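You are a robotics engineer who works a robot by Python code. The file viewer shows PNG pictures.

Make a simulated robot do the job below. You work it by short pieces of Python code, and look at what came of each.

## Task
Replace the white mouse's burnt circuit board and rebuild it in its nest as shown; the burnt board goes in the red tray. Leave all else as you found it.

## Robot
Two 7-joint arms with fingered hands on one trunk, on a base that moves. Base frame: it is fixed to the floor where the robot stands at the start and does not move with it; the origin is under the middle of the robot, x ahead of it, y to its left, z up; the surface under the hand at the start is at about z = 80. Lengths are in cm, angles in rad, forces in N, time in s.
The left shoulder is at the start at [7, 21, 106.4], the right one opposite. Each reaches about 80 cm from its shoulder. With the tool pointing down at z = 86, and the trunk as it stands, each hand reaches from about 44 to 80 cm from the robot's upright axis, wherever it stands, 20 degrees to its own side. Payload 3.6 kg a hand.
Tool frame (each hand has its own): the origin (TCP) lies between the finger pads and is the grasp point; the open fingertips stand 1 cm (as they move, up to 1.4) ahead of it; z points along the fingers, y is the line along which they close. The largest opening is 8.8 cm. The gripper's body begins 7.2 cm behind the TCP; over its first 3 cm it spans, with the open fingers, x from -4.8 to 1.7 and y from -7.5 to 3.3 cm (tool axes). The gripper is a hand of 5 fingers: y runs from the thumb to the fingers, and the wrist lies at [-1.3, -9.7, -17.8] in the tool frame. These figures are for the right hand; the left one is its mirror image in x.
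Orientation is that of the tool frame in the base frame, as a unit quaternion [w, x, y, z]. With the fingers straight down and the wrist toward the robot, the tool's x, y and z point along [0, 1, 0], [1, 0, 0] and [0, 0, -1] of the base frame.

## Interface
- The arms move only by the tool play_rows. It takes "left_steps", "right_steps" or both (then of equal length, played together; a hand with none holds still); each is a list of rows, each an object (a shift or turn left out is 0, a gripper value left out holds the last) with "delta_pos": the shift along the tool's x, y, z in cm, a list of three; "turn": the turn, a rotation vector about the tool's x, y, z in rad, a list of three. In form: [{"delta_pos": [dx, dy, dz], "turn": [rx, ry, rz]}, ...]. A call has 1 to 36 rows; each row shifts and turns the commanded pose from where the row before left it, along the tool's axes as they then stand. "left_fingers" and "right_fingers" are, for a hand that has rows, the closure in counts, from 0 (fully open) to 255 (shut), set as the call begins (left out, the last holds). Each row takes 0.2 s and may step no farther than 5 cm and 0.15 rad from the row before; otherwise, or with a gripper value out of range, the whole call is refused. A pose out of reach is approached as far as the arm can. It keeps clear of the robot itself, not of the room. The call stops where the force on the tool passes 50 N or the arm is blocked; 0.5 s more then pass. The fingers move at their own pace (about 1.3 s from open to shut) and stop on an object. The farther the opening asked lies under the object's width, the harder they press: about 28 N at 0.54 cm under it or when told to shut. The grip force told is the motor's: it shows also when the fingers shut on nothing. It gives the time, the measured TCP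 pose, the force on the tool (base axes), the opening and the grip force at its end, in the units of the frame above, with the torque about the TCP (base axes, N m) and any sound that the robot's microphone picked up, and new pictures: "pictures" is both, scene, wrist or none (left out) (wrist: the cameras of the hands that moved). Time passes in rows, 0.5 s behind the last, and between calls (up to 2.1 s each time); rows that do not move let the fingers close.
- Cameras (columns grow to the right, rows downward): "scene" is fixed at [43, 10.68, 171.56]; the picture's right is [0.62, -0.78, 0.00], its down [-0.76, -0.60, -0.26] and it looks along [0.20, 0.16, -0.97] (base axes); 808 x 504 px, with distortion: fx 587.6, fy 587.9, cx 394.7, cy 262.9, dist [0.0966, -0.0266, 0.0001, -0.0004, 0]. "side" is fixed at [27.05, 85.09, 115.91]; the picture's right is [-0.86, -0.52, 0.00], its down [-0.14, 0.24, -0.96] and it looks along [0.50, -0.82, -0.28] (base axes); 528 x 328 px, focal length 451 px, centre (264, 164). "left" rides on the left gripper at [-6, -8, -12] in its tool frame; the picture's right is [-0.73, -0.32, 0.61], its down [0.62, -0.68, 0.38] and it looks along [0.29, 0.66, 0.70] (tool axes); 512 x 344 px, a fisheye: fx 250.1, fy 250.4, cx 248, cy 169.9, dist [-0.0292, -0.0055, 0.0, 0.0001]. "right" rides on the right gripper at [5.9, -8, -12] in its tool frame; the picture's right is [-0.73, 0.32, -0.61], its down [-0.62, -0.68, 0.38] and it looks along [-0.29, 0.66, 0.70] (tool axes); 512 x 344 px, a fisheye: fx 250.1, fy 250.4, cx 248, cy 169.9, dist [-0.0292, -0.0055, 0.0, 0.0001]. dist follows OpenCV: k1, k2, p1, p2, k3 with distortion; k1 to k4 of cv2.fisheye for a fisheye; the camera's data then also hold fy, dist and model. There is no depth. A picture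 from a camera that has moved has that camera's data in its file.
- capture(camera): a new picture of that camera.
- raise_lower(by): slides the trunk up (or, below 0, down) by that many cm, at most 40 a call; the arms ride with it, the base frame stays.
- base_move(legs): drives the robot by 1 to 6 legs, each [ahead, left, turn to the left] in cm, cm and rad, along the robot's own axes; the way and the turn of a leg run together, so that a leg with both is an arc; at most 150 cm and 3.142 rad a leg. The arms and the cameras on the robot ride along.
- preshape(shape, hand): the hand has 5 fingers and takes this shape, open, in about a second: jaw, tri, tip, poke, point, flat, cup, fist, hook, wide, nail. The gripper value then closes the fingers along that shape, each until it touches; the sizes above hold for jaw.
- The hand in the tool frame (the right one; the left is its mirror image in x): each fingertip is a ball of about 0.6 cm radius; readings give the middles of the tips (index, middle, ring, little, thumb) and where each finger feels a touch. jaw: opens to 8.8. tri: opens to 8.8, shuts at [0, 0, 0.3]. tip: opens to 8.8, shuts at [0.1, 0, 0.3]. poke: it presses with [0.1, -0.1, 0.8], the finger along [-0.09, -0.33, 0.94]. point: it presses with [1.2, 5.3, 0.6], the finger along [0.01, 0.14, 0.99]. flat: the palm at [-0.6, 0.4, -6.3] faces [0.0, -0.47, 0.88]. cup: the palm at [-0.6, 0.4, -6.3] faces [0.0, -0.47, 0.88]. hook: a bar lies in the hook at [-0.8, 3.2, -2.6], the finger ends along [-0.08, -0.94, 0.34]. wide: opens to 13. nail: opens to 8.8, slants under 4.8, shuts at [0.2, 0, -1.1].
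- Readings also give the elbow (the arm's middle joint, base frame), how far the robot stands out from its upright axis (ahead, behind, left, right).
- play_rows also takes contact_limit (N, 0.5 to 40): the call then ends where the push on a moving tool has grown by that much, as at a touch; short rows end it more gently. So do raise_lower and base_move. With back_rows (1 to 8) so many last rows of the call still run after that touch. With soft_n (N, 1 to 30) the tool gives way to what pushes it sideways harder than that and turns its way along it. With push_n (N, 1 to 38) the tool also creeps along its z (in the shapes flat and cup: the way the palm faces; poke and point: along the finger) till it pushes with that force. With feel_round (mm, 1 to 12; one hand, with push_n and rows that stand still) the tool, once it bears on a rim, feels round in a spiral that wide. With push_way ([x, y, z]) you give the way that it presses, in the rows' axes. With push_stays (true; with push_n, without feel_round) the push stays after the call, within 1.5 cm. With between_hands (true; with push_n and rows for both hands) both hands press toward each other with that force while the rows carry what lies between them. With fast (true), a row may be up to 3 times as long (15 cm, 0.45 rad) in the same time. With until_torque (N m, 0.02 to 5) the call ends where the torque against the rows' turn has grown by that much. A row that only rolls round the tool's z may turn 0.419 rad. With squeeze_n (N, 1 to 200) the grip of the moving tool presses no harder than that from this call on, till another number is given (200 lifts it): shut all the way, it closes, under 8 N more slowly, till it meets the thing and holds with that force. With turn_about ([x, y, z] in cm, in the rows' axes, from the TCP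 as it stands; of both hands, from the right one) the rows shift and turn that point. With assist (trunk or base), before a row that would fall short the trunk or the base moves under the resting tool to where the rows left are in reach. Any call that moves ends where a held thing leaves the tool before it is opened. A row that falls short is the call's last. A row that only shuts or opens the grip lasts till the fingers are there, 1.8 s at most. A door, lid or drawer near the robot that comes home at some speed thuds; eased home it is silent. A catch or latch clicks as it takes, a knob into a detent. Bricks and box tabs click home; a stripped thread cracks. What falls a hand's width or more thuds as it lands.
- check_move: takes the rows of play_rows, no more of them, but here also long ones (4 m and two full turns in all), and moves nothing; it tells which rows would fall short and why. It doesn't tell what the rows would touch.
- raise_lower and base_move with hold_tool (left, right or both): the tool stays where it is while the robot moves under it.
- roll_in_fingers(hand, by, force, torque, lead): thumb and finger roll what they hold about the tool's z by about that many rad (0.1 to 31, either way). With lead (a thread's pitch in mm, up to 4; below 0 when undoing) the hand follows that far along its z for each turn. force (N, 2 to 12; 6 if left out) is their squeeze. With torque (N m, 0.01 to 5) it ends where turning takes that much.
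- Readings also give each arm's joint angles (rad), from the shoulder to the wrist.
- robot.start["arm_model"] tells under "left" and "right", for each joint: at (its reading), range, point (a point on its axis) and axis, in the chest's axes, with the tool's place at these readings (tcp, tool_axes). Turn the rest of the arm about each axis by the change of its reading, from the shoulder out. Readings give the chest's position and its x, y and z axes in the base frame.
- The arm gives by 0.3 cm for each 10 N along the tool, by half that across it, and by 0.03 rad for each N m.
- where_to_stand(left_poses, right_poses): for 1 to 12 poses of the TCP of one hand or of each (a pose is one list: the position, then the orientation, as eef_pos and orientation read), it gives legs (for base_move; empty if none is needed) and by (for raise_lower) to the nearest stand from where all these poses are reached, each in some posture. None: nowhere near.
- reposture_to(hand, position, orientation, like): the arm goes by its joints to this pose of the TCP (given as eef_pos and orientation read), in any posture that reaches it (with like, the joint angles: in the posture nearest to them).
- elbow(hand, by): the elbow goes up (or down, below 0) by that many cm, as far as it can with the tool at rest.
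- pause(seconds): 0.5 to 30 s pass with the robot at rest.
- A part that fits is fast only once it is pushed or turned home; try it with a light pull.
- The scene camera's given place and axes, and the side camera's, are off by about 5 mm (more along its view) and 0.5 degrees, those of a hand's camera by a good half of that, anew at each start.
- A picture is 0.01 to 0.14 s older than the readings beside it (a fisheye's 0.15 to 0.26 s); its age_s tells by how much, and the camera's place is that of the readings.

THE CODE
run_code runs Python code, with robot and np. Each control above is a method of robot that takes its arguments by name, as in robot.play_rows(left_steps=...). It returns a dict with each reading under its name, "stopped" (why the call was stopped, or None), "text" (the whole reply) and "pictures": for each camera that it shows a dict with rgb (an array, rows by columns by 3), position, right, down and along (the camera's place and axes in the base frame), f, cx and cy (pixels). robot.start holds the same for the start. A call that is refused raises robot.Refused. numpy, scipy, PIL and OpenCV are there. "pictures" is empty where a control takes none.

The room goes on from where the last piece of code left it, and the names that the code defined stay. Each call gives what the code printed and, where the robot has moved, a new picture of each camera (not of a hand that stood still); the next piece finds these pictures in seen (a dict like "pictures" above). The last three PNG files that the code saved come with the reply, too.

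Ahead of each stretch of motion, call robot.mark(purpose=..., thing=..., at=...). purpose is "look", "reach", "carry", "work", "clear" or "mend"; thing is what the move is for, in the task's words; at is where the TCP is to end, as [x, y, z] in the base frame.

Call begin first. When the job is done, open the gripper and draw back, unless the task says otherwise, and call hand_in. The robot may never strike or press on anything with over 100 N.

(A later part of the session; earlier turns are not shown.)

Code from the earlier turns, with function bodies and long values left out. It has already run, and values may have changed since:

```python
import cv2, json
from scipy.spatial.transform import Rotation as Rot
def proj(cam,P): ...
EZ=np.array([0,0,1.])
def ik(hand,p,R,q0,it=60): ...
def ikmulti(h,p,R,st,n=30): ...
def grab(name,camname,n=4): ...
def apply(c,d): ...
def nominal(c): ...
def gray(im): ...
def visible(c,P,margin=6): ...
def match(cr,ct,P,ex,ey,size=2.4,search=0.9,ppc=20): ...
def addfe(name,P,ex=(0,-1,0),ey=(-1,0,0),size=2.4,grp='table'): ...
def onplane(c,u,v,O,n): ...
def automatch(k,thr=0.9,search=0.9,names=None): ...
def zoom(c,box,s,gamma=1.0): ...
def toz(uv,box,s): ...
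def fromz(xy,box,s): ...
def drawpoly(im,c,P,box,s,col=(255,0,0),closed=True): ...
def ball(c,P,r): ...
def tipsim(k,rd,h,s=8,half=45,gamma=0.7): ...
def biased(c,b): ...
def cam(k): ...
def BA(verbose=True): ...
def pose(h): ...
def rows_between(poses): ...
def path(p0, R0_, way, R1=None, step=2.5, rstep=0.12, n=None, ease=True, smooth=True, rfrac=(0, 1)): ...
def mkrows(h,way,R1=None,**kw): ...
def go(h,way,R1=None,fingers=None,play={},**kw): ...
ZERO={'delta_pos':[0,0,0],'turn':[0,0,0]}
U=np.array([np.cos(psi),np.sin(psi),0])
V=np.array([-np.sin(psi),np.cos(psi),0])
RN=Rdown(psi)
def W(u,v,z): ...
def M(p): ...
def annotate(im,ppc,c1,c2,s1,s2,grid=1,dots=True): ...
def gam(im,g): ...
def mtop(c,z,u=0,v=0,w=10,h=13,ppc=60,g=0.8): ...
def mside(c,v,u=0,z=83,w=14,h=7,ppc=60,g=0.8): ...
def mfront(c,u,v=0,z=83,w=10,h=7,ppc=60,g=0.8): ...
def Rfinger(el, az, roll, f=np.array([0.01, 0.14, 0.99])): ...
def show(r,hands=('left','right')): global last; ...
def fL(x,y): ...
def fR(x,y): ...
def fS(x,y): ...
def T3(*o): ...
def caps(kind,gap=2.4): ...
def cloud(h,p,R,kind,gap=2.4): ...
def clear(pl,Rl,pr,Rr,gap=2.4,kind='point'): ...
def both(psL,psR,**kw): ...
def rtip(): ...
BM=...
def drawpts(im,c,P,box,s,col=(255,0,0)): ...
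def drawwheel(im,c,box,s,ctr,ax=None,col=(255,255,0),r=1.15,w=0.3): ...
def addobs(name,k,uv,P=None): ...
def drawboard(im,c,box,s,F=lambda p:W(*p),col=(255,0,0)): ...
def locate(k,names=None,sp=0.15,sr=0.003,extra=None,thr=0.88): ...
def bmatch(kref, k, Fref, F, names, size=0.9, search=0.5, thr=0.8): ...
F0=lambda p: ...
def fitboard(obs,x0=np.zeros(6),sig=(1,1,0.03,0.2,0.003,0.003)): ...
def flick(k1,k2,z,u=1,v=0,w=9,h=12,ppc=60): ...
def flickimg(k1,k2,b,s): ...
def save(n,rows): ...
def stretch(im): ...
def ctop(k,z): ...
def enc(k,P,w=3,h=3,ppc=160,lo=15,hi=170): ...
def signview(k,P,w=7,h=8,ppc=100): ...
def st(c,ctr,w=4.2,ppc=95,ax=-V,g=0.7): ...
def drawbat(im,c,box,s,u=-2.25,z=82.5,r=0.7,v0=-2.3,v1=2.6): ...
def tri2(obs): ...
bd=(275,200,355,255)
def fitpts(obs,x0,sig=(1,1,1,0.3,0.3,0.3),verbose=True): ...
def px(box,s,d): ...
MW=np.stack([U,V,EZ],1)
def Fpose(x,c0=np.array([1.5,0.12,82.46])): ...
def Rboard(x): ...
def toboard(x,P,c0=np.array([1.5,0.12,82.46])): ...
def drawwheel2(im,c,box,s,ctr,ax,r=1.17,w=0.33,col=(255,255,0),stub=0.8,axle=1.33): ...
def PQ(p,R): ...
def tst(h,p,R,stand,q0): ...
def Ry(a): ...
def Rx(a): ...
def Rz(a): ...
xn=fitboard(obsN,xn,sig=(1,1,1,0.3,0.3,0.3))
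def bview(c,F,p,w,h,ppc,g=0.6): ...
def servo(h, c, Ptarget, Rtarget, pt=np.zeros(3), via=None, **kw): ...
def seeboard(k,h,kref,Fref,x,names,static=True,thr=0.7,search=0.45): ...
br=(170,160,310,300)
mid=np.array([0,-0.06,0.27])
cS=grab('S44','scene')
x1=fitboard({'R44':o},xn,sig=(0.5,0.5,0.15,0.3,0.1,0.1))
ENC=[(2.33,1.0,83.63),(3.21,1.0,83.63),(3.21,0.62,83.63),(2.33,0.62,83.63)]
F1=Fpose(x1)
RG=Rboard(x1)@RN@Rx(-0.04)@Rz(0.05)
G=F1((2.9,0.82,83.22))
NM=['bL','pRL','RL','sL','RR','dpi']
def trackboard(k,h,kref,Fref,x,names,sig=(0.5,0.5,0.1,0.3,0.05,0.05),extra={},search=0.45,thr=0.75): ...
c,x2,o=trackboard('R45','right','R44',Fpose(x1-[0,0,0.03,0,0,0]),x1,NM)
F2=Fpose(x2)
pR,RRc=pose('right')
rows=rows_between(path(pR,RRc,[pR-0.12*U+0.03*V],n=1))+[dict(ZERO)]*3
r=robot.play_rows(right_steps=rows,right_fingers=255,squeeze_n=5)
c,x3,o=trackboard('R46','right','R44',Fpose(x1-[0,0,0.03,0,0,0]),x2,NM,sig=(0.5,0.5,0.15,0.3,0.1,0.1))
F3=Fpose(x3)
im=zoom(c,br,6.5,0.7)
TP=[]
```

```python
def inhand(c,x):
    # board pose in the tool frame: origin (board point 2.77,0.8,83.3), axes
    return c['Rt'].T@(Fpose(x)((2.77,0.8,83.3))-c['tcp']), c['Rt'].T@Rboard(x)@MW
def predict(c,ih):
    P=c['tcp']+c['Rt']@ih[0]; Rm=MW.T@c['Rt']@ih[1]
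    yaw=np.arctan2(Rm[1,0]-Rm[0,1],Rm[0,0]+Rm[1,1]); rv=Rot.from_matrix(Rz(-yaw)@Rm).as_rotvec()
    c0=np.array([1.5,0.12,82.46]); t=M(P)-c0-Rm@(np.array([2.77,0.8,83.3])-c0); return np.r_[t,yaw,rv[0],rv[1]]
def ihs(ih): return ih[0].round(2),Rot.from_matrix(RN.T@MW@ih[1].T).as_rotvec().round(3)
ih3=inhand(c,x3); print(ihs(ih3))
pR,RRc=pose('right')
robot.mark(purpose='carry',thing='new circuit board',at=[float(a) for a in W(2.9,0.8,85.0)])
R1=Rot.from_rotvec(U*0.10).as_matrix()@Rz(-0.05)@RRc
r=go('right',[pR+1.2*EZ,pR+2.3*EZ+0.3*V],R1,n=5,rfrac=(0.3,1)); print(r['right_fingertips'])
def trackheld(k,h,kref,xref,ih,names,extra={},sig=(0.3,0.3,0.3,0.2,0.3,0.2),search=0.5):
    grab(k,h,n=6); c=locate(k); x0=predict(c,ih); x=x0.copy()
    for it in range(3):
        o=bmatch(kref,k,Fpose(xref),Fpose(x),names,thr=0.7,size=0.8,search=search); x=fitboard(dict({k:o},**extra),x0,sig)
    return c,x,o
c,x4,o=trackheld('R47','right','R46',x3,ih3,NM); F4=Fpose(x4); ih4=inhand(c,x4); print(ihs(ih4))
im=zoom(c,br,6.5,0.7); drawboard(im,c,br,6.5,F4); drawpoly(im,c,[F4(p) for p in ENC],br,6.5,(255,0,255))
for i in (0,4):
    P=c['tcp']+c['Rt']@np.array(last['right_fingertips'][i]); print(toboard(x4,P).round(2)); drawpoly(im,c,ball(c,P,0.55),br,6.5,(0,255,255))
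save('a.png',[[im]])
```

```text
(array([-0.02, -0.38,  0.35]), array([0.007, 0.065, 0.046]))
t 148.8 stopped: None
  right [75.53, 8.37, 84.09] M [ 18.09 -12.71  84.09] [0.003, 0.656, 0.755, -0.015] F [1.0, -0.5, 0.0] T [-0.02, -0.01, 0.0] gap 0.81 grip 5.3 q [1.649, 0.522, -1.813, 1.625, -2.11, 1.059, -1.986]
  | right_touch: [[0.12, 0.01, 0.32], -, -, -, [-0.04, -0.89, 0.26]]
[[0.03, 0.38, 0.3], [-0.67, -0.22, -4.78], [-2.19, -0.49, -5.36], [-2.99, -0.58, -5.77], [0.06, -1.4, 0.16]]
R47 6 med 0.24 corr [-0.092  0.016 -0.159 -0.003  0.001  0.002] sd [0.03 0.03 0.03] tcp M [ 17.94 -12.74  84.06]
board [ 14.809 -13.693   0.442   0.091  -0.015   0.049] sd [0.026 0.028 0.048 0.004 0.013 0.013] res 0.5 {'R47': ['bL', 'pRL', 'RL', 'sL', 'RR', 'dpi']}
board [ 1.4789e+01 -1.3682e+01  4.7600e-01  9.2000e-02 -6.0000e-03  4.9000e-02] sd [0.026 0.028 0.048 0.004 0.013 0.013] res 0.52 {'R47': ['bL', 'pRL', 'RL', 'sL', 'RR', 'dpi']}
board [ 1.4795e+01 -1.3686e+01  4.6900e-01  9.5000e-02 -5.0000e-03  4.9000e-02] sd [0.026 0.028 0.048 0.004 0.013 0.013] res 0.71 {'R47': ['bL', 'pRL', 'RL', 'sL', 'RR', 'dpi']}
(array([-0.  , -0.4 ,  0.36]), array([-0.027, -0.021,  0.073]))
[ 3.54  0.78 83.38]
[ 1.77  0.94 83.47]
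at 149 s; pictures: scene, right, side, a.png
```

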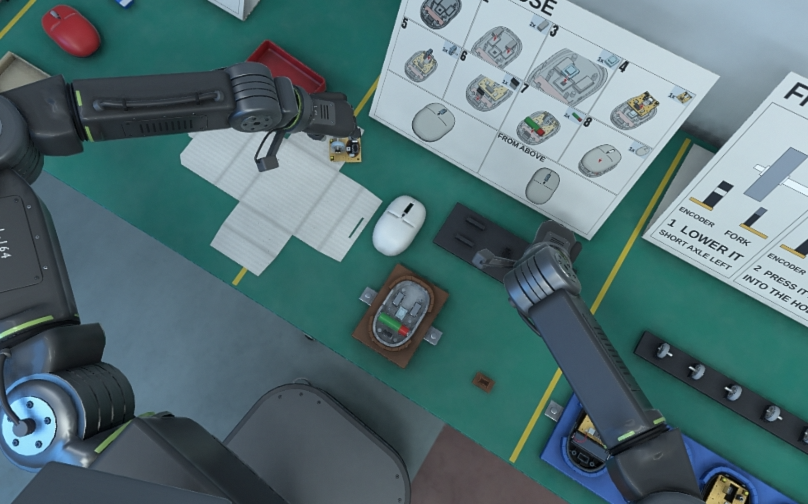

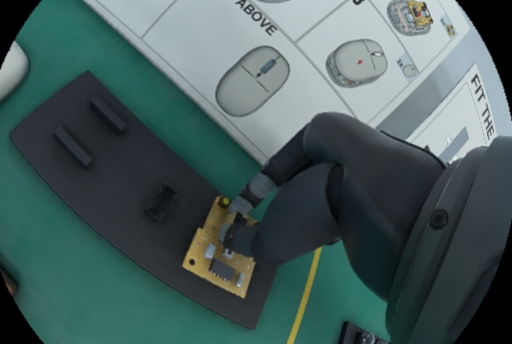

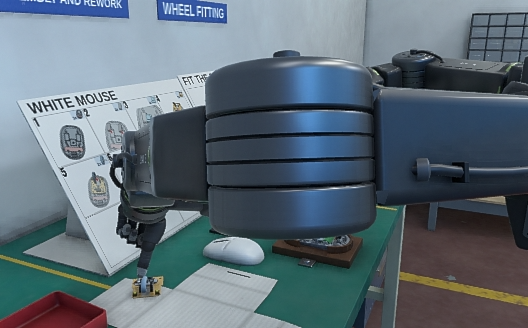

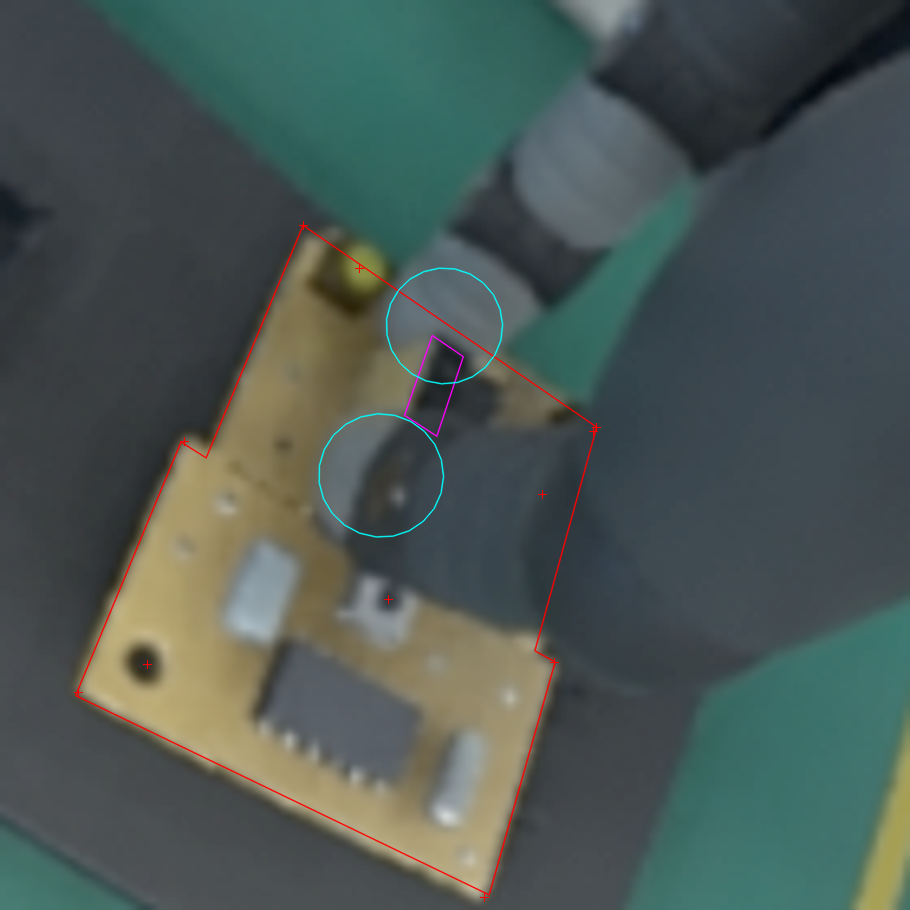

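```python
cS=grab('S47','scene',n=10); locate('R41')
def mview(c,z,u,v,w,h,ppc,g=0.8):
    return bview(c,F0,(u,v,z),w,h,ppc,g)
ims=[]
for k in ('S47','R41','D41'):
    im=np.ascontiguousarray(mview(cam(k),82.5,1.0,0.1,7.4,9,80))
    for n in('pRL','pFR'):
        p=BM[n]; cv2.circle(im,(int(296-(p[1]-0.1)*80),int(360-(p[0]-1.0)*80)),22,(255,0,0),1)
    ims.append(im)
ims2=[]
for k in ('S15','R15','D15'):
    im=np.ascontiguousarray(mview(cam(k),82.5,1.0,0.1,7.4,9,80))
    for n in('pRL','pFR'):
        p=BM[n]; cv2.circle(im,(int(296-(p[1]-0.1)*80),int(360-(p[0]-1.0)*80)),22,(255,0,0),1)
    ims2.append(im)
save('a.png',[ims,ims2]); print([M(cam(k)['position']).round(1) for k in ('S47','R41','D41')])
```

```text
R41 17 med 0.19 corr [ 0.508  0.238 -0.254 -0.008  0.003 -0.004] sd [0.02 0.01 0.03] tcp M [  8.81 -11.59  88.33]
[array([-14.3,  -6.6, 171.5]), array([  0.7,  -8.7, 100.6]), array([-21.1,  69.9, 116. ])]
at 149 s; pictures: a.png
```

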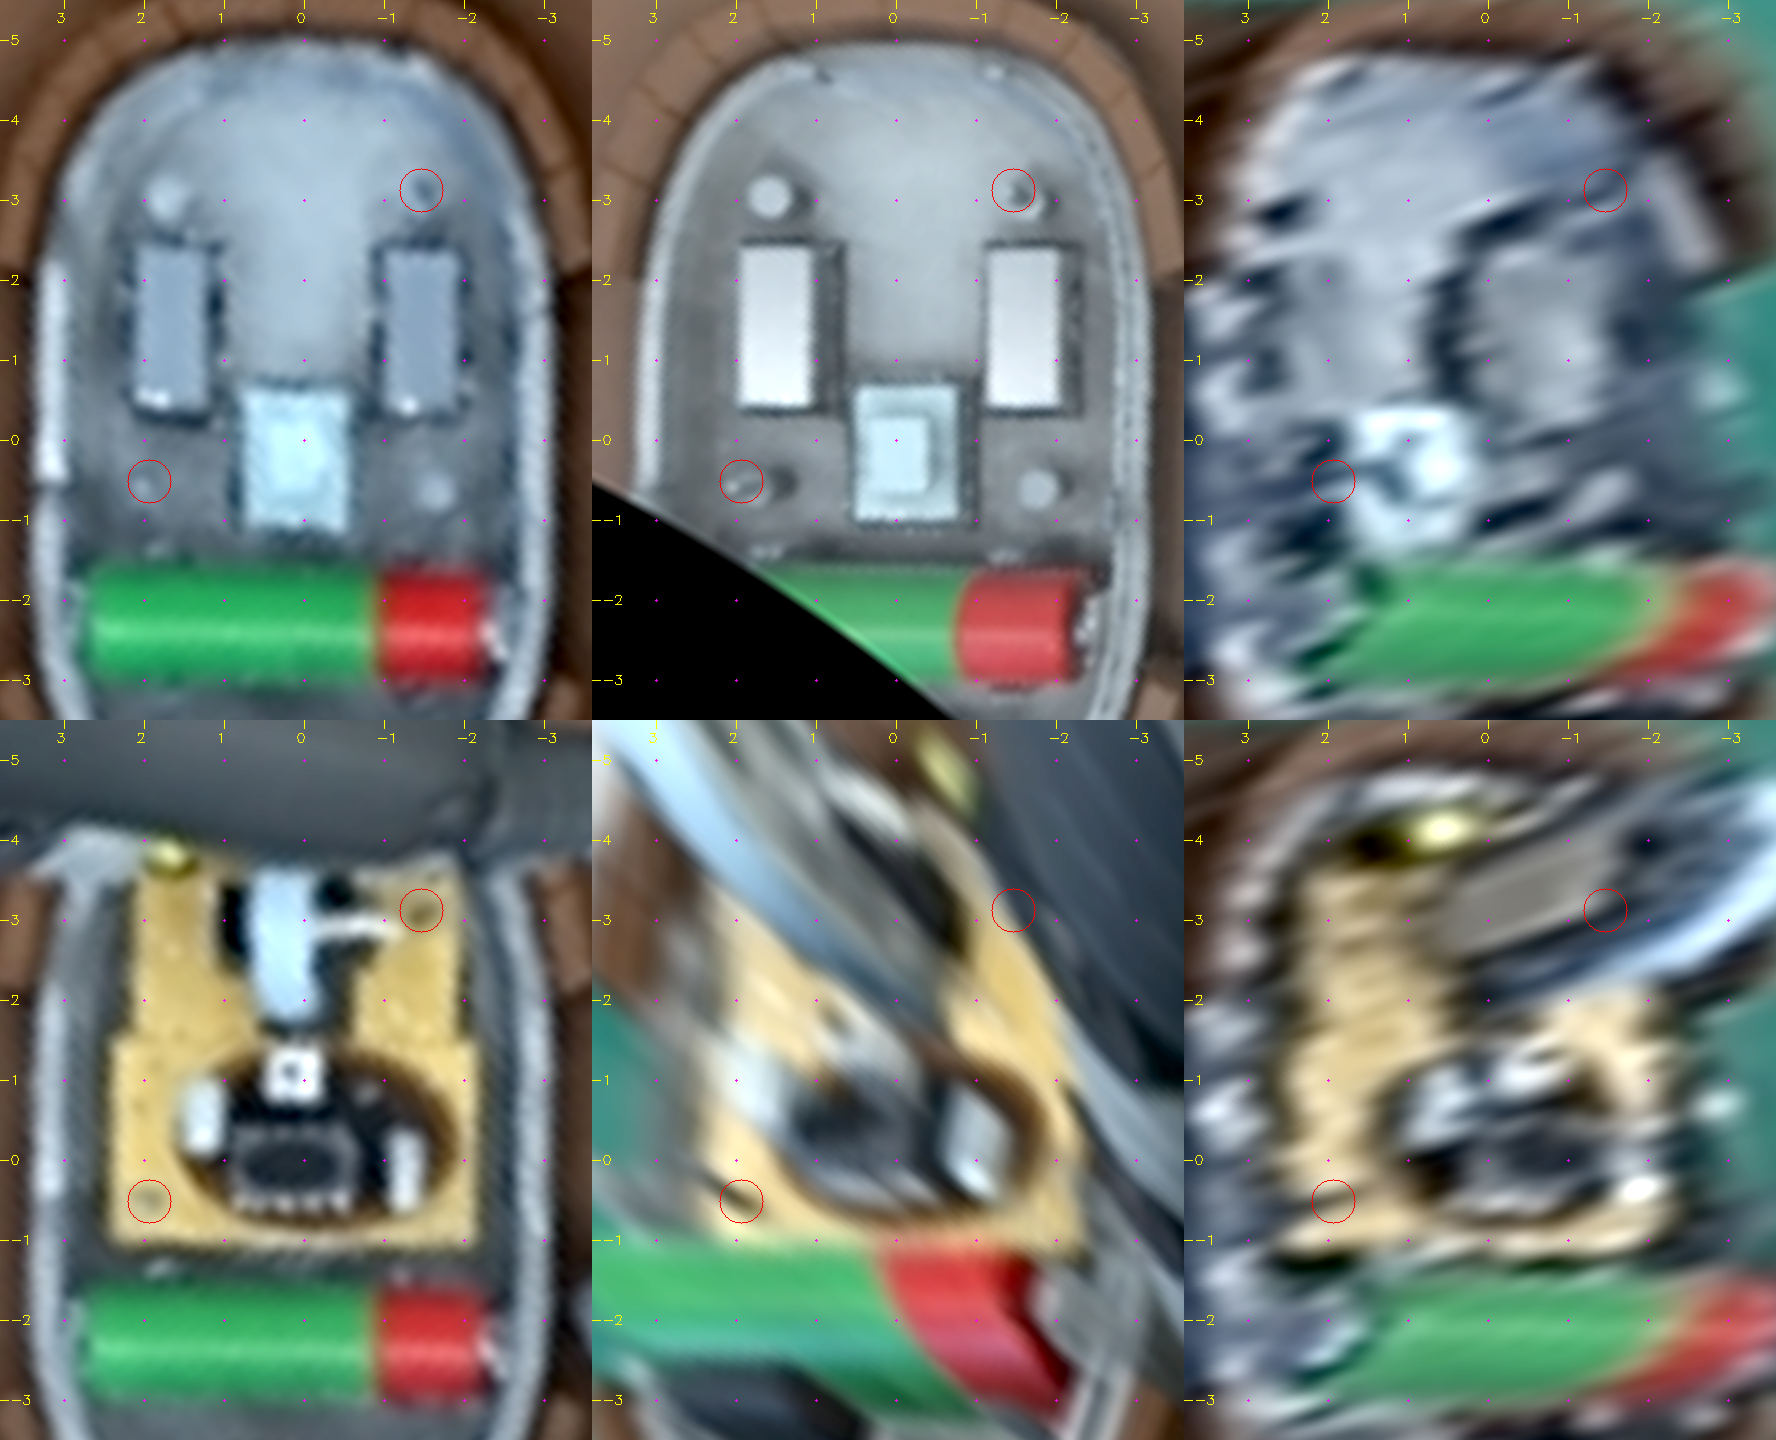

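```python
XS=np.array([-0.02,-0.03,0,0,0,0])
def toolfor(x,ih):
    R=Rboard(x)@MW@ih[1].T; return Fpose(x)((2.77,0.8,83.3))-R@ih[0],R
p1,R1=toolfor(XS+[0,-0.1,1.15,0,-0.08,0],ih4)
robot.mark(purpose='carry',thing='new circuit board',at=[float(a) for a in toolfor(XS,ih4)[0]])
p0,R0=c['tcp'],c['Rt']
rows=rows_between(path(p0,R0,[p0+[-2,1.5,2.6],p1+[1.0,-1.0,2.2],p1],R1,n=11,rfrac=(0,0.8)))
r=robot.play_rows(right_steps=rows); show(r,('right',)); print(r['right_fingertips'])
c,x5,o=trackheld('R48','right','R47',x4,ih4,NM); F5=Fpose(x5); ih5=inhand(c,x5); print(ihs(ih5))
cD=grab('D48','side'); cS=grab('S48','scene')
im=zoom(c,br,6.5,0.7); drawboard(im,c,br,6.5,F5); drawboard(im,c,br,6.5,Fpose(XS),(0,255,0))
for i in (0,4):
    P=c['tcp']+c['Rt']@np.array(last['right_fingertips'][i]); print(toboard(x5,P).round(2))
imd=zoom(cD,bd,11,0.8); drawboard(imd,cam('D48'),bd,11,F5)
save('a.png',[[im,imd]])
```

```text
t 151.5 stopped: None
  right [59.25, 20.01, 84.77] M [ 3.32  0.8  84.77] [0.047, 0.689, 0.723, -0.02] F [0.7, -0.3, -0.3] T [-0.01, 0.0, 0.01] gap 0.81 grip 5.1 q [1.998, 0.077, -2.08, 2.033, -2.044, 1.281, -1.136]
  | right_touch: [[0.08, 0.02, 0.4], -, -, -, [-0.06, -0.9, 0.35]]
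[[0.03, 0.38, 0.3], [-0.67, -0.22, -4.78], [-2.19, -0.49, -5.36], [-2.99, -0.58, -5.77], [0.06, -1.4, 0.16]]
R48 18 med 0.15 corr [ 0.064  0.05  -0.036 -0.001 -0.001 -0.002] sd [0.01 0.01 0.02] tcp M [ 3.33  0.78 84.86]
board [ 0.221 -0.128  1.117  0.002 -0.069 -0.015] sd [0.025 0.034 0.046 0.005 0.013 0.013] res 0.67 {'R48': ['bL', 'pRL', 'RL', 'sL', 'RR', 'dpi']}
board [ 0.213 -0.117  1.137 -0.002 -0.069 -0.017] sd [0.025 0.034 0.045 0.005 0.013 0.013] res 0.54 {'R48': ['bL', 'pRL', 'RL', 'sL', 'RR', 'dpi']}
board [ 0.22  -0.125  1.121  0.    -0.069 -0.009] sd [0.026 0.034 0.046 0.005 0.012 0.013] res 0.63 {'R48': ['bL', 'pRL', 'RL', 'sL', 'RR', 'dpi']}
(array([-0.03, -0.36,  0.47]), array([-0.022, -0.031,  0.074]))
[ 3.5   0.81 83.48]
[ 1.73  0.98 83.58]
at 151 s; pictures: scene, right, side, a.png
```

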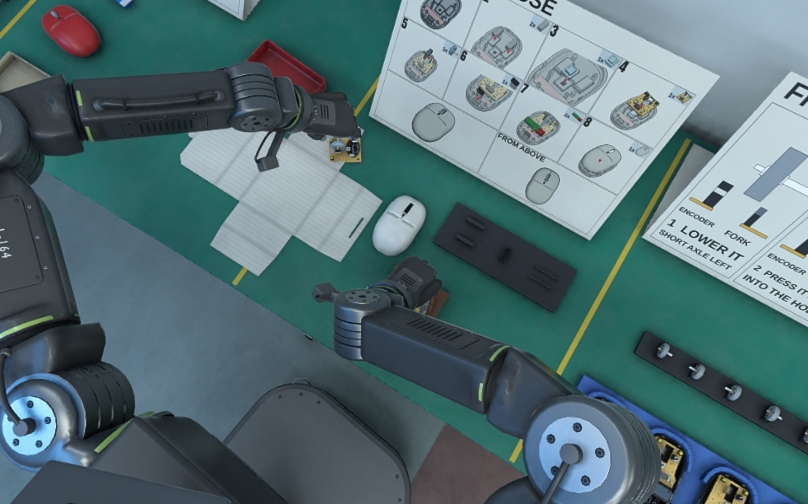

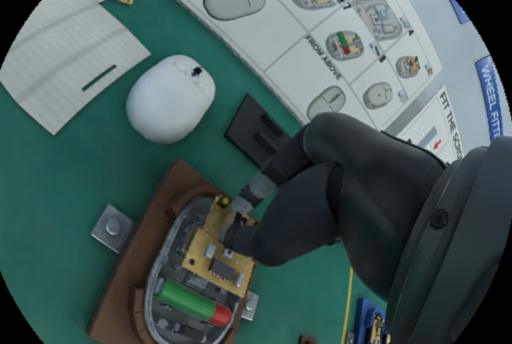

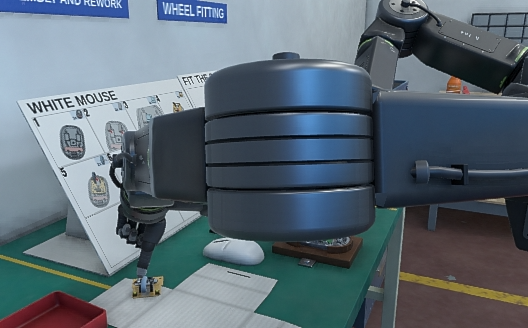

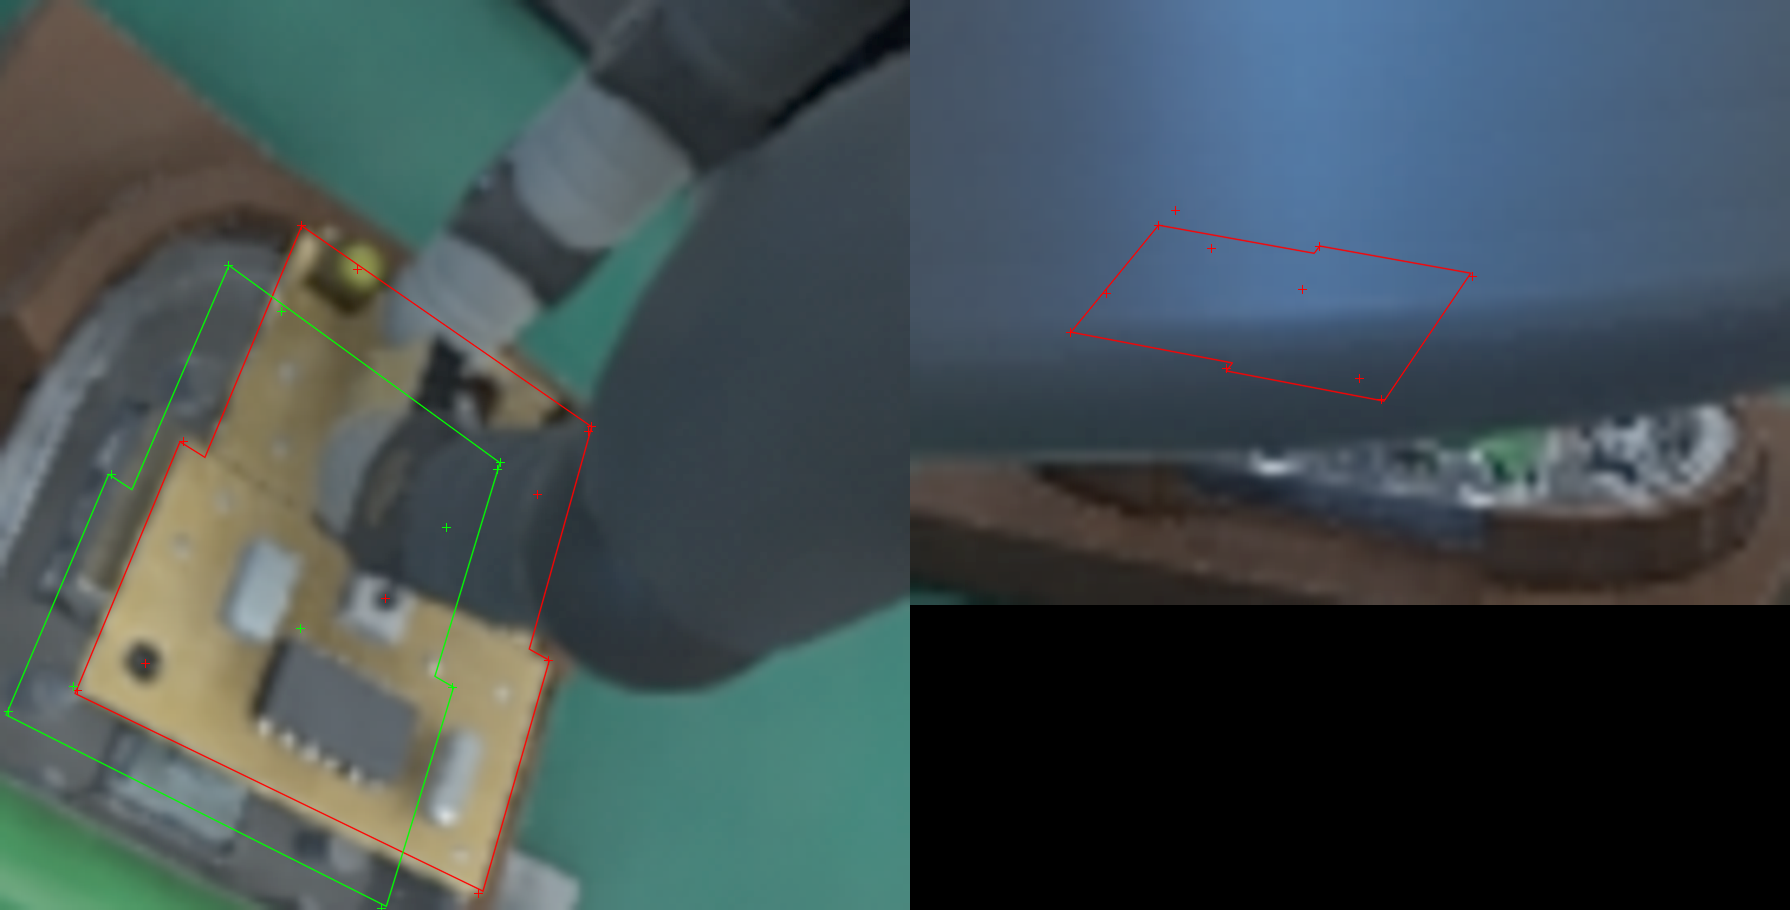

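```python
def refit(k,x,refs,names=NM,sig=(0.3,0.3,0.3,0.2,0.3,0.2)):
    x0=np.array(x,float)
    for it in range(2):
        oo={}
        for kr,xr in refs:
            for n,uv in bmatch(kr,k,Fpose(xr),Fpose(x),[n for n in names if not(kr=='R43' and n in('dpi','RR'))],thr=0.7,size=0.8,search=0.3).items(): oo.setdefault(n,[]).append(uv)
        x=fitboard({k:{n:np.mean(v,0) for n,v in oo.items()}},x0,sig)
    return x
x5b=refit('R48',x5,[('R42',xn),('R43',xn)])
ih5=inhand(c,x5b); print(ihs(ih5))
ihm=((ih5[0]+ih4[0])/2,ih5[1]); print(predict(c,ihm).round(3))
p1,R1=toolfor(XS+[0,0,0.58,0,0,0],ihm)
rows=rows_between(path(c['tcp'],c['Rt'],[p1],R1,n=3))
r=robot.play_rows(right_steps=rows,contact_limit=2.5); show(r,('right',))
c,x6,o=trackheld('R49','right','R48',predict(cam('R48'),ihm),ihm,NM); ih6=inhand(c,x6); print(ihs(ih6)); print(predict(c,ihm).round(3))
br2=(150,175,290,315)
im=zoom(c,br2,6.5,0.6); drawboard(im,c,br2,6.5,Fpose(predict(c,ihm))); drawboard(im,c,br2,6.5,Fpose(XS),(0,255,0))
save('a.png',[[im,zoom(c,br2,6.5,0.6)]])
```

```text
board [ 0.151 -0.093  1.197 -0.013 -0.063 -0.008] sd [0.025 0.033 0.045 0.005 0.012 0.012] res 0.5 {'R48': ['bL', 'pRL', 'RL', 'sL', 'RR', 'dpi']}
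board [ 0.154 -0.103  1.187 -0.016 -0.066 -0.008] sd [0.025 0.033 0.045 0.005 0.012 0.012] res 0.48 {'R48': ['bL', 'pRL', 'RL', 'sL', 'RR', 'dpi']}
(array([-0.04, -0.41,  0.4 ]), array([-0.024, -0.034,  0.058]))
[ 0.16  -0.082  1.204 -0.016 -0.066 -0.008]
t 152.6 stopped: None
  right [58.91, 20.06, 84.11] M [ 2.99  0.89 84.11] [0.022, 0.682, 0.731, -0.002] F [0.3, 0.1, 0.2] T [0.03, -0.03, -0.03] gap 0.81 grip 5.3 q [1.976, 0.122, -2.086, 2.066, -2.103, 1.234, -1.11]
  | right_touch: [[0.09, 0.01, 0.45], -, -, -, [-0.11, -0.88, 0.26]]
R49 18 med 0.15 corr [ 0.17   0.058 -0.12  -0.001  0.    -0.007] sd [0.01 0.01 0.02] tcp M [ 3.1   0.87 84.11]
board [-0.057  0.035  0.403  0.001  0.003  0.007] sd [0.026 0.031 0.047 0.004 0.012 0.012] res 0.34 {'R49': ['bL', 'pRL', 'RL', 'sL', 'RR', 'dpi']}
board [-0.061  0.044  0.418 -0.001  0.002  0.007] sd [0.026 0.03  0.047 0.004 0.012 0.012] res 0.27 {'R49': ['bL', 'pRL', 'RL', 'sL', 'RR', 'dpi']}
board [-0.065  0.05   0.422  0.001  0.01   0.011] sd [0.025 0.03  0.047 0.004 0.012 0.012] res 0.17 {'R49': ['bL', 'pRL', 'RL', 'sL', 'RR', 'dpi']}
(array([-0.03, -0.4 ,  0.39]), array([-0.036, -0.048,  0.058]))
[-0.061  0.048  0.426  0.001 -0.005 -0.001]
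at 153 s; pictures: scene, right, side, a.png
```

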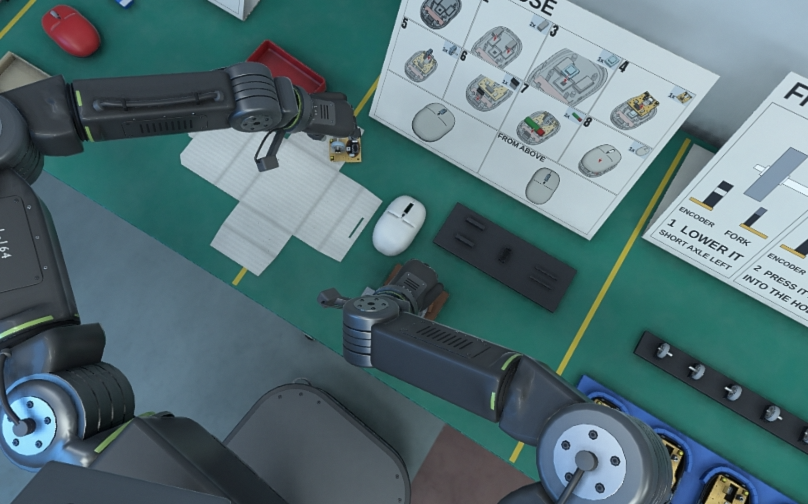

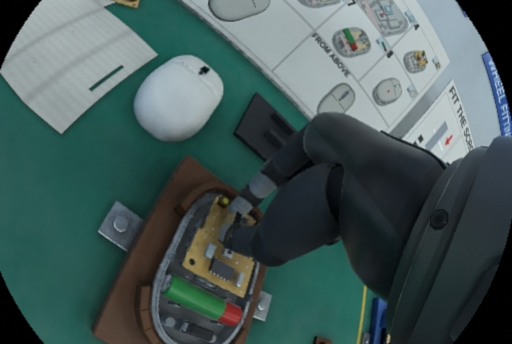

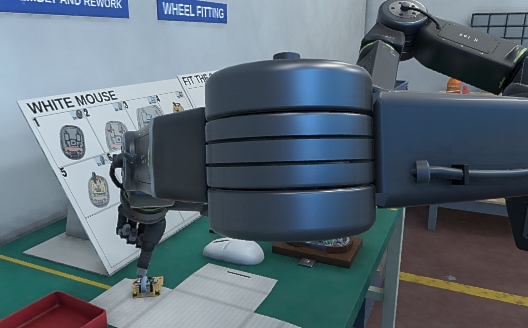

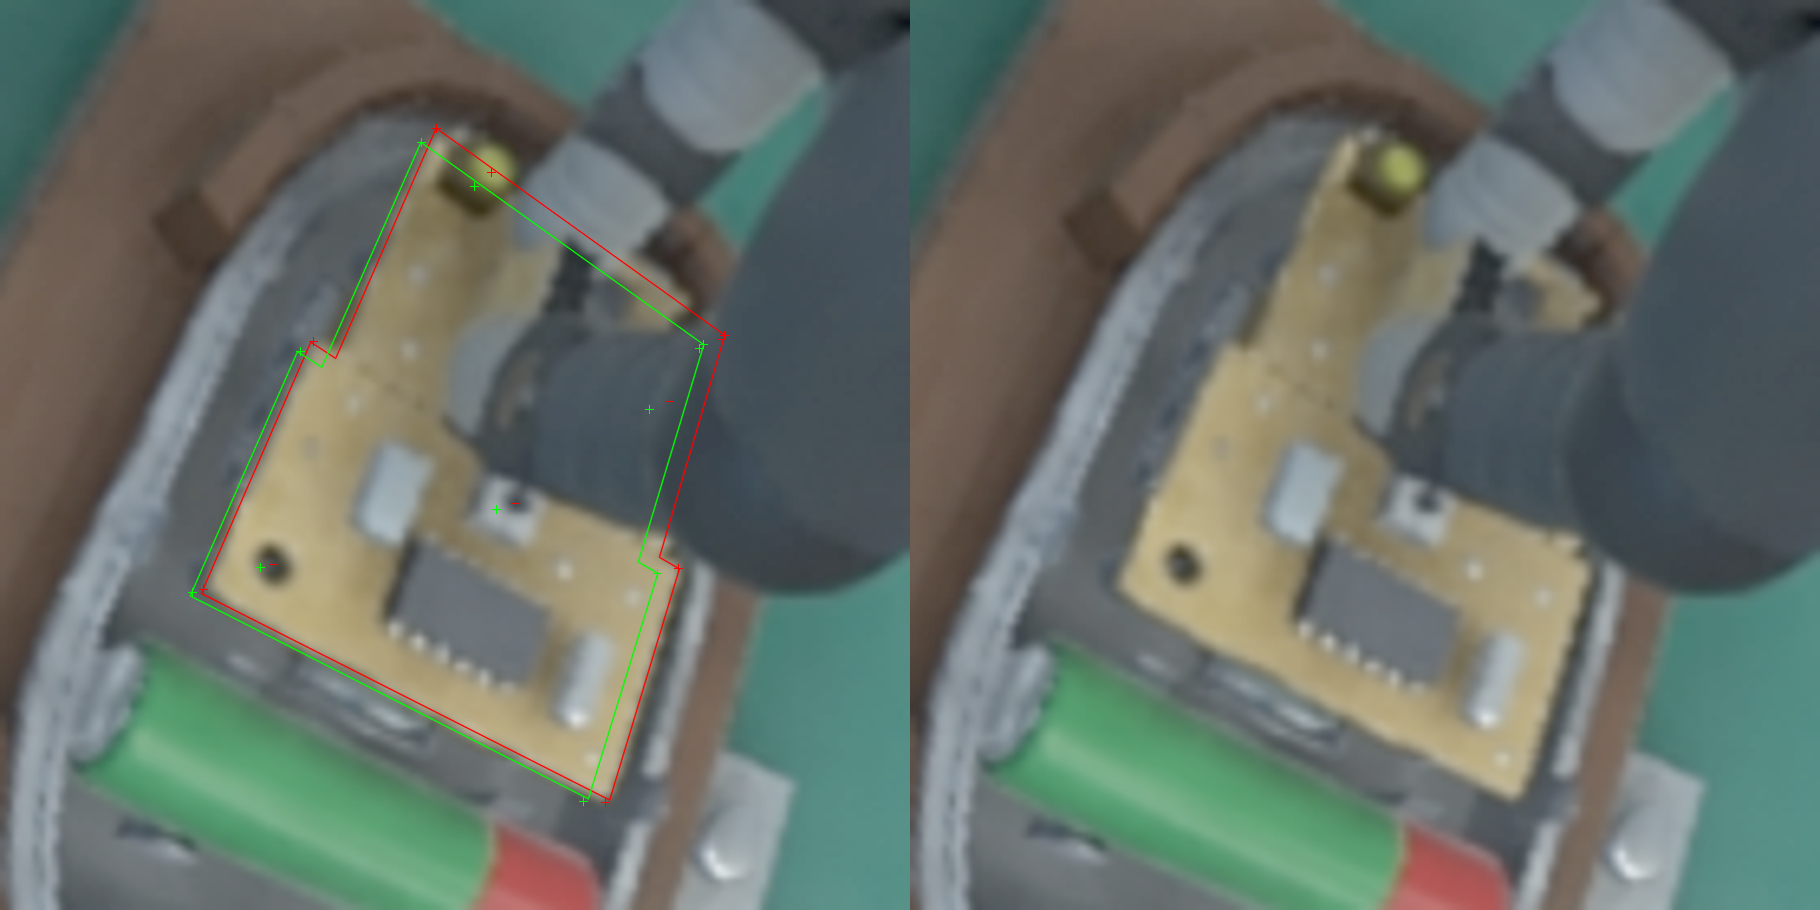

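```python
pR,RRc=pose('right'); d=0.04*U-0.10*V
rows=rows_between(path(pR,RRc,[pR+d-0.1*EZ,pR+d-0.72*EZ],n=7,ease=False))
r=robot.play_rows(right_steps=rows,contact_limit=3.5); show(r,('right',))
c,x7,o=trackheld('R50','right','R49',predict(cam('R49'),ihm),ihm,NM); ih7=inhand(c,x7); print(ihs(ih7)); print(predict(c,ihm).round(3))
im=zoom(c,br2,6.5,0.6); drawboard(im,c,br2,6.5,Fpose(XS),(0,255,0))
save('a.png',[[im,zoom(c,br2,6.5,0.6)]])
```

```text
t 155.1 stopped: stopped in row 7 (right hand): the force on the tool changed by as much as was asked; the commanded pose now lies on the row's line, as far along as the tool got
  right [58.95, 19.93, 83.52] M [ 3.01  0.75 83.52] [0.021, 0.683, 0.73, -0.001] F [-0.4, 0.8, 2.9] T [0.02, -0.03, 0.01] gap 0.65 grip 5.2 q [1.965, 0.124, -2.096, 2.066, -2.119, 1.23, -1.101]
  | right_touch: [[-0.05, 0.2, 0.37], -, -, -, [0.03, -0.96, 0.43]]
  | stopped in row 7 (right hand): the force on the tool changed by as much as was asked; the commanded pose now lies on the row's line, as far along as the tool got
R50 18 med 0.15 corr [ 0.049  0.047 -0.076  0.001  0.001 -0.001] sd [0.01 0.01 0.02] tcp M [ 3.    0.74 83.57]
board [-0.104 -0.042 -0.1   -0.002 -0.007 -0.006] sd [0.026 0.03  0.047 0.004 0.013 0.013] res 0.28 {'R50': ['bL', 'pRL', 'RL', 'sL', 'RR', 'dpi']}
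board [-0.075 -0.074 -0.133  0.001 -0.02  -0.027] sd [0.026 0.03  0.047 0.005 0.013 0.013] res 0.24 {'R50': ['bL', 'pRL', 'RL', 'sL', 'RR', 'dpi']}
board [-0.081 -0.06  -0.122 -0.    -0.016 -0.019] sd [0.026 0.03  0.047 0.005 0.013 0.013] res 0.3 {'R50': ['bL', 'pRL', 'RL', 'sL', 'RR', 'dpi']}
(array([ 0.01, -0.34,  0.37]), array([-0.006, -0.017,  0.054]))
[-0.156 -0.079 -0.123  0.004  0.001 -0.   ]
at 155 s; pictures: scene, right, side, a.png
```

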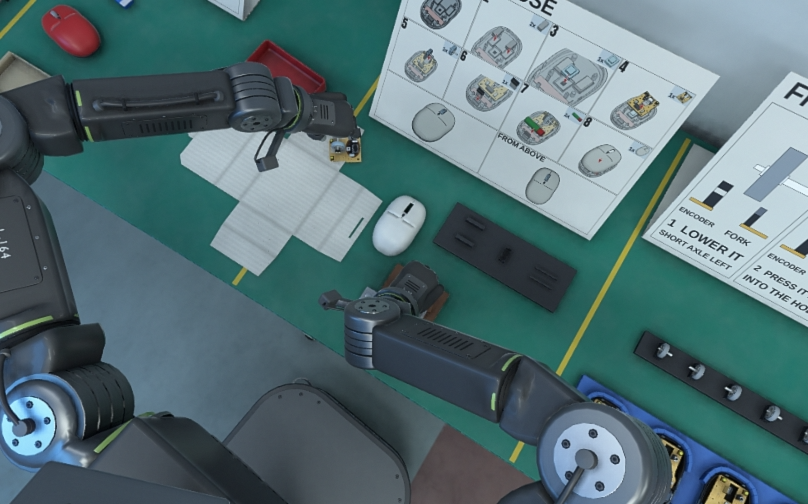

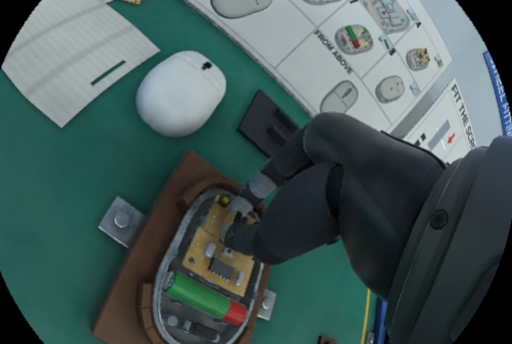

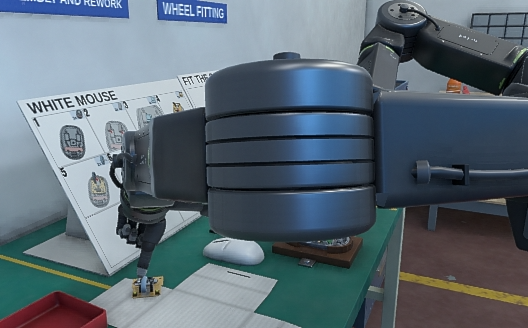

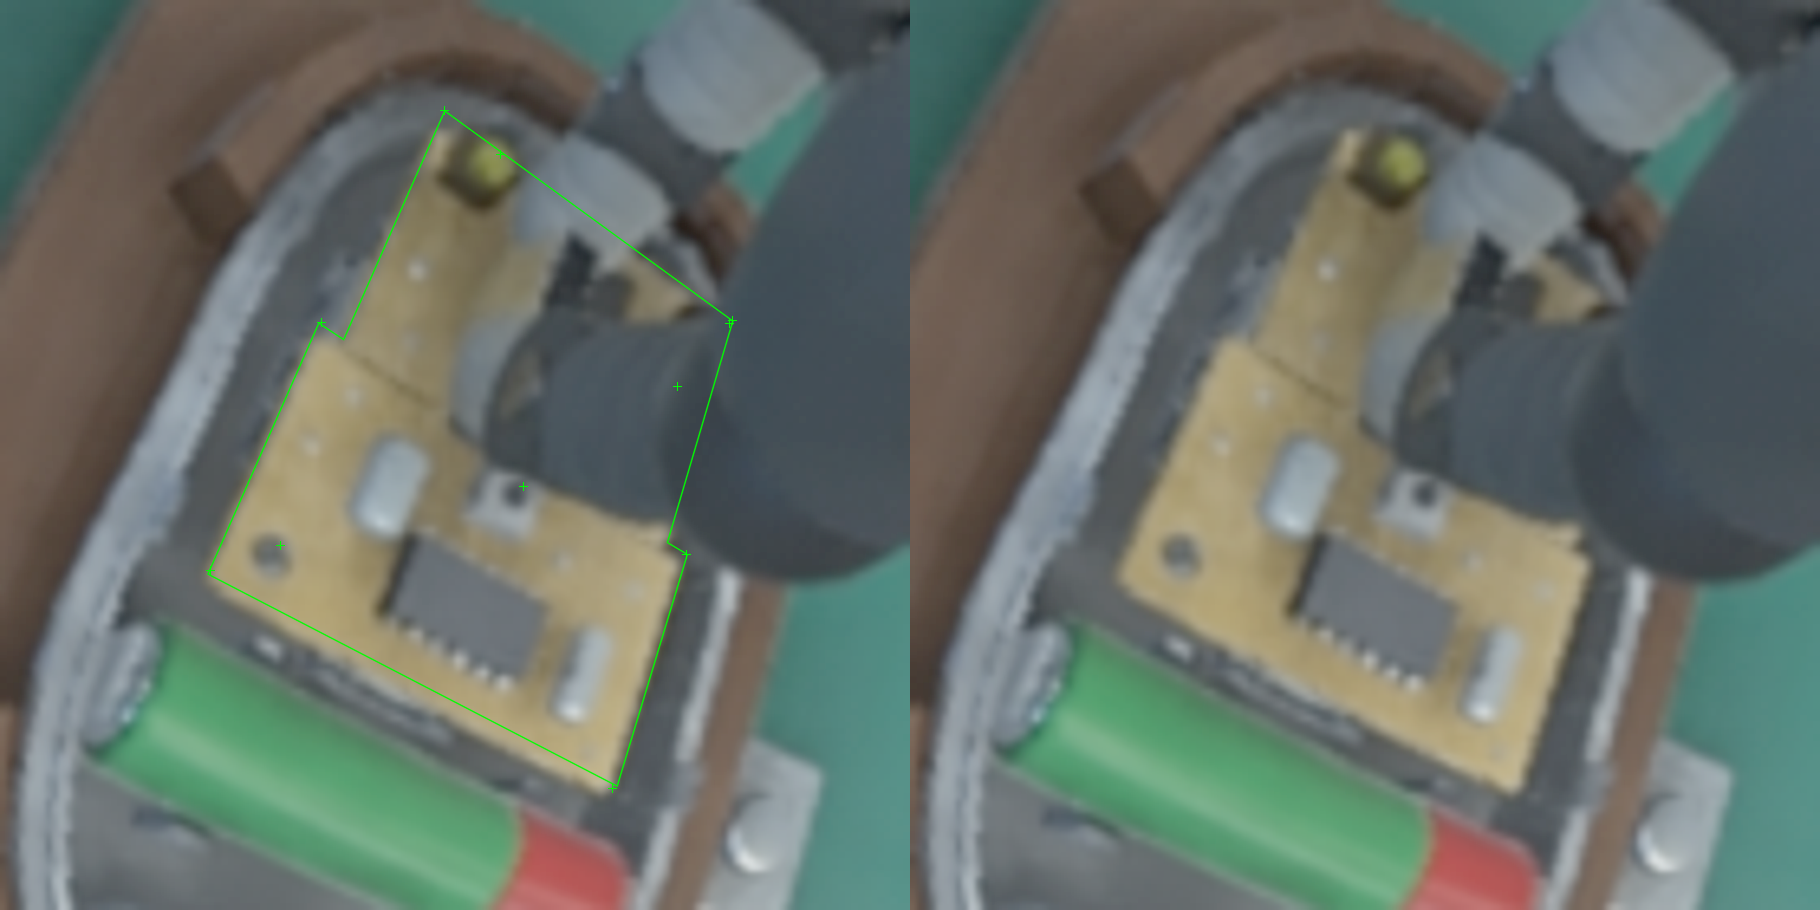

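```python
pR,RRc=pose('right')
robot.mark(purpose='work',thing='new circuit board (press home)',at=[float(a) for a in pR])
r=robot.play_rows(right_steps=[dict(ZERO)]*6,push_n=10); show(r,('right',)); print(r['right_fingertips'])
c,x8,o=trackheld('R51','right','R50',x7,ih7,NM); ih8=inhand(c,x8); print(ihs(ih8))
im=zoom(c,br2,6.5,0.6); drawboard(im,c,br2,6.5,Fpose(XS),(0,255,0))
save('a.png',[[im,zoom(c,br2,6.5,0.6)]])
```

```text
t 156.4 stopped: None
  right [58.93, 19.91, 83.49] M [ 2.99  0.74 83.49] [0.02, 0.684, 0.729, 0.0] F [-1.2, 2.4, 10.1] T [0.01, 0.1, -0.01] gap 0.65 grip 4.7 q [1.963, 0.126, -2.096, 2.066, -2.121, 1.227, -1.101]
  | left_mean force: [-0.01, -0.09, 0.03]
  | right_mean force: [-0.12, 2.32, 7.63]
  | right_touch: [[0.11, 0.07, 0.45], -, -, -, [0.2, -1.32, 0.74]]
[[0.03, 0.38, 0.3], [-0.67, -0.22, -4.78], [-2.08, -0.39, -5.31], [-3.16, -0.53, -5.74], [-0.04, -1.36, 0.23]]
R51 18 med 0.14 corr [ 0.053  0.049 -0.078  0.     0.002  0.001] sd [0.01 0.01 0.02] tcp M [ 2.99  0.72 83.54]
board [-0.068 -0.079 -0.186 -0.005 -0.011  0.003] sd [0.026 0.03  0.048 0.004 0.013 0.013] res 0.14 {'R51': ['bL', 'pRL', 'RL', 'sL', 'RR', 'dpi']}
board [-0.061 -0.092 -0.205 -0.004 -0.017 -0.001] sd [0.026 0.03  0.048 0.004 0.013 0.013] res 0.22 {'R51': ['bL', 'pRL', 'RL', 'sL', 'RR', 'dpi']}
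board [-0.068 -0.076 -0.174 -0.002 -0.013 -0.004] sd [0.026 0.03  0.047 0.004 0.013 0.013] res 0.11 {'R51': ['bL', 'pRL', 'RL', 'sL', 'RR', 'dpi']}
(array([ 0.01, -0.3 ,  0.41]), array([-0.019, -0.018,  0.052]))
at 156 s; pictures: scene, side, a.png
```

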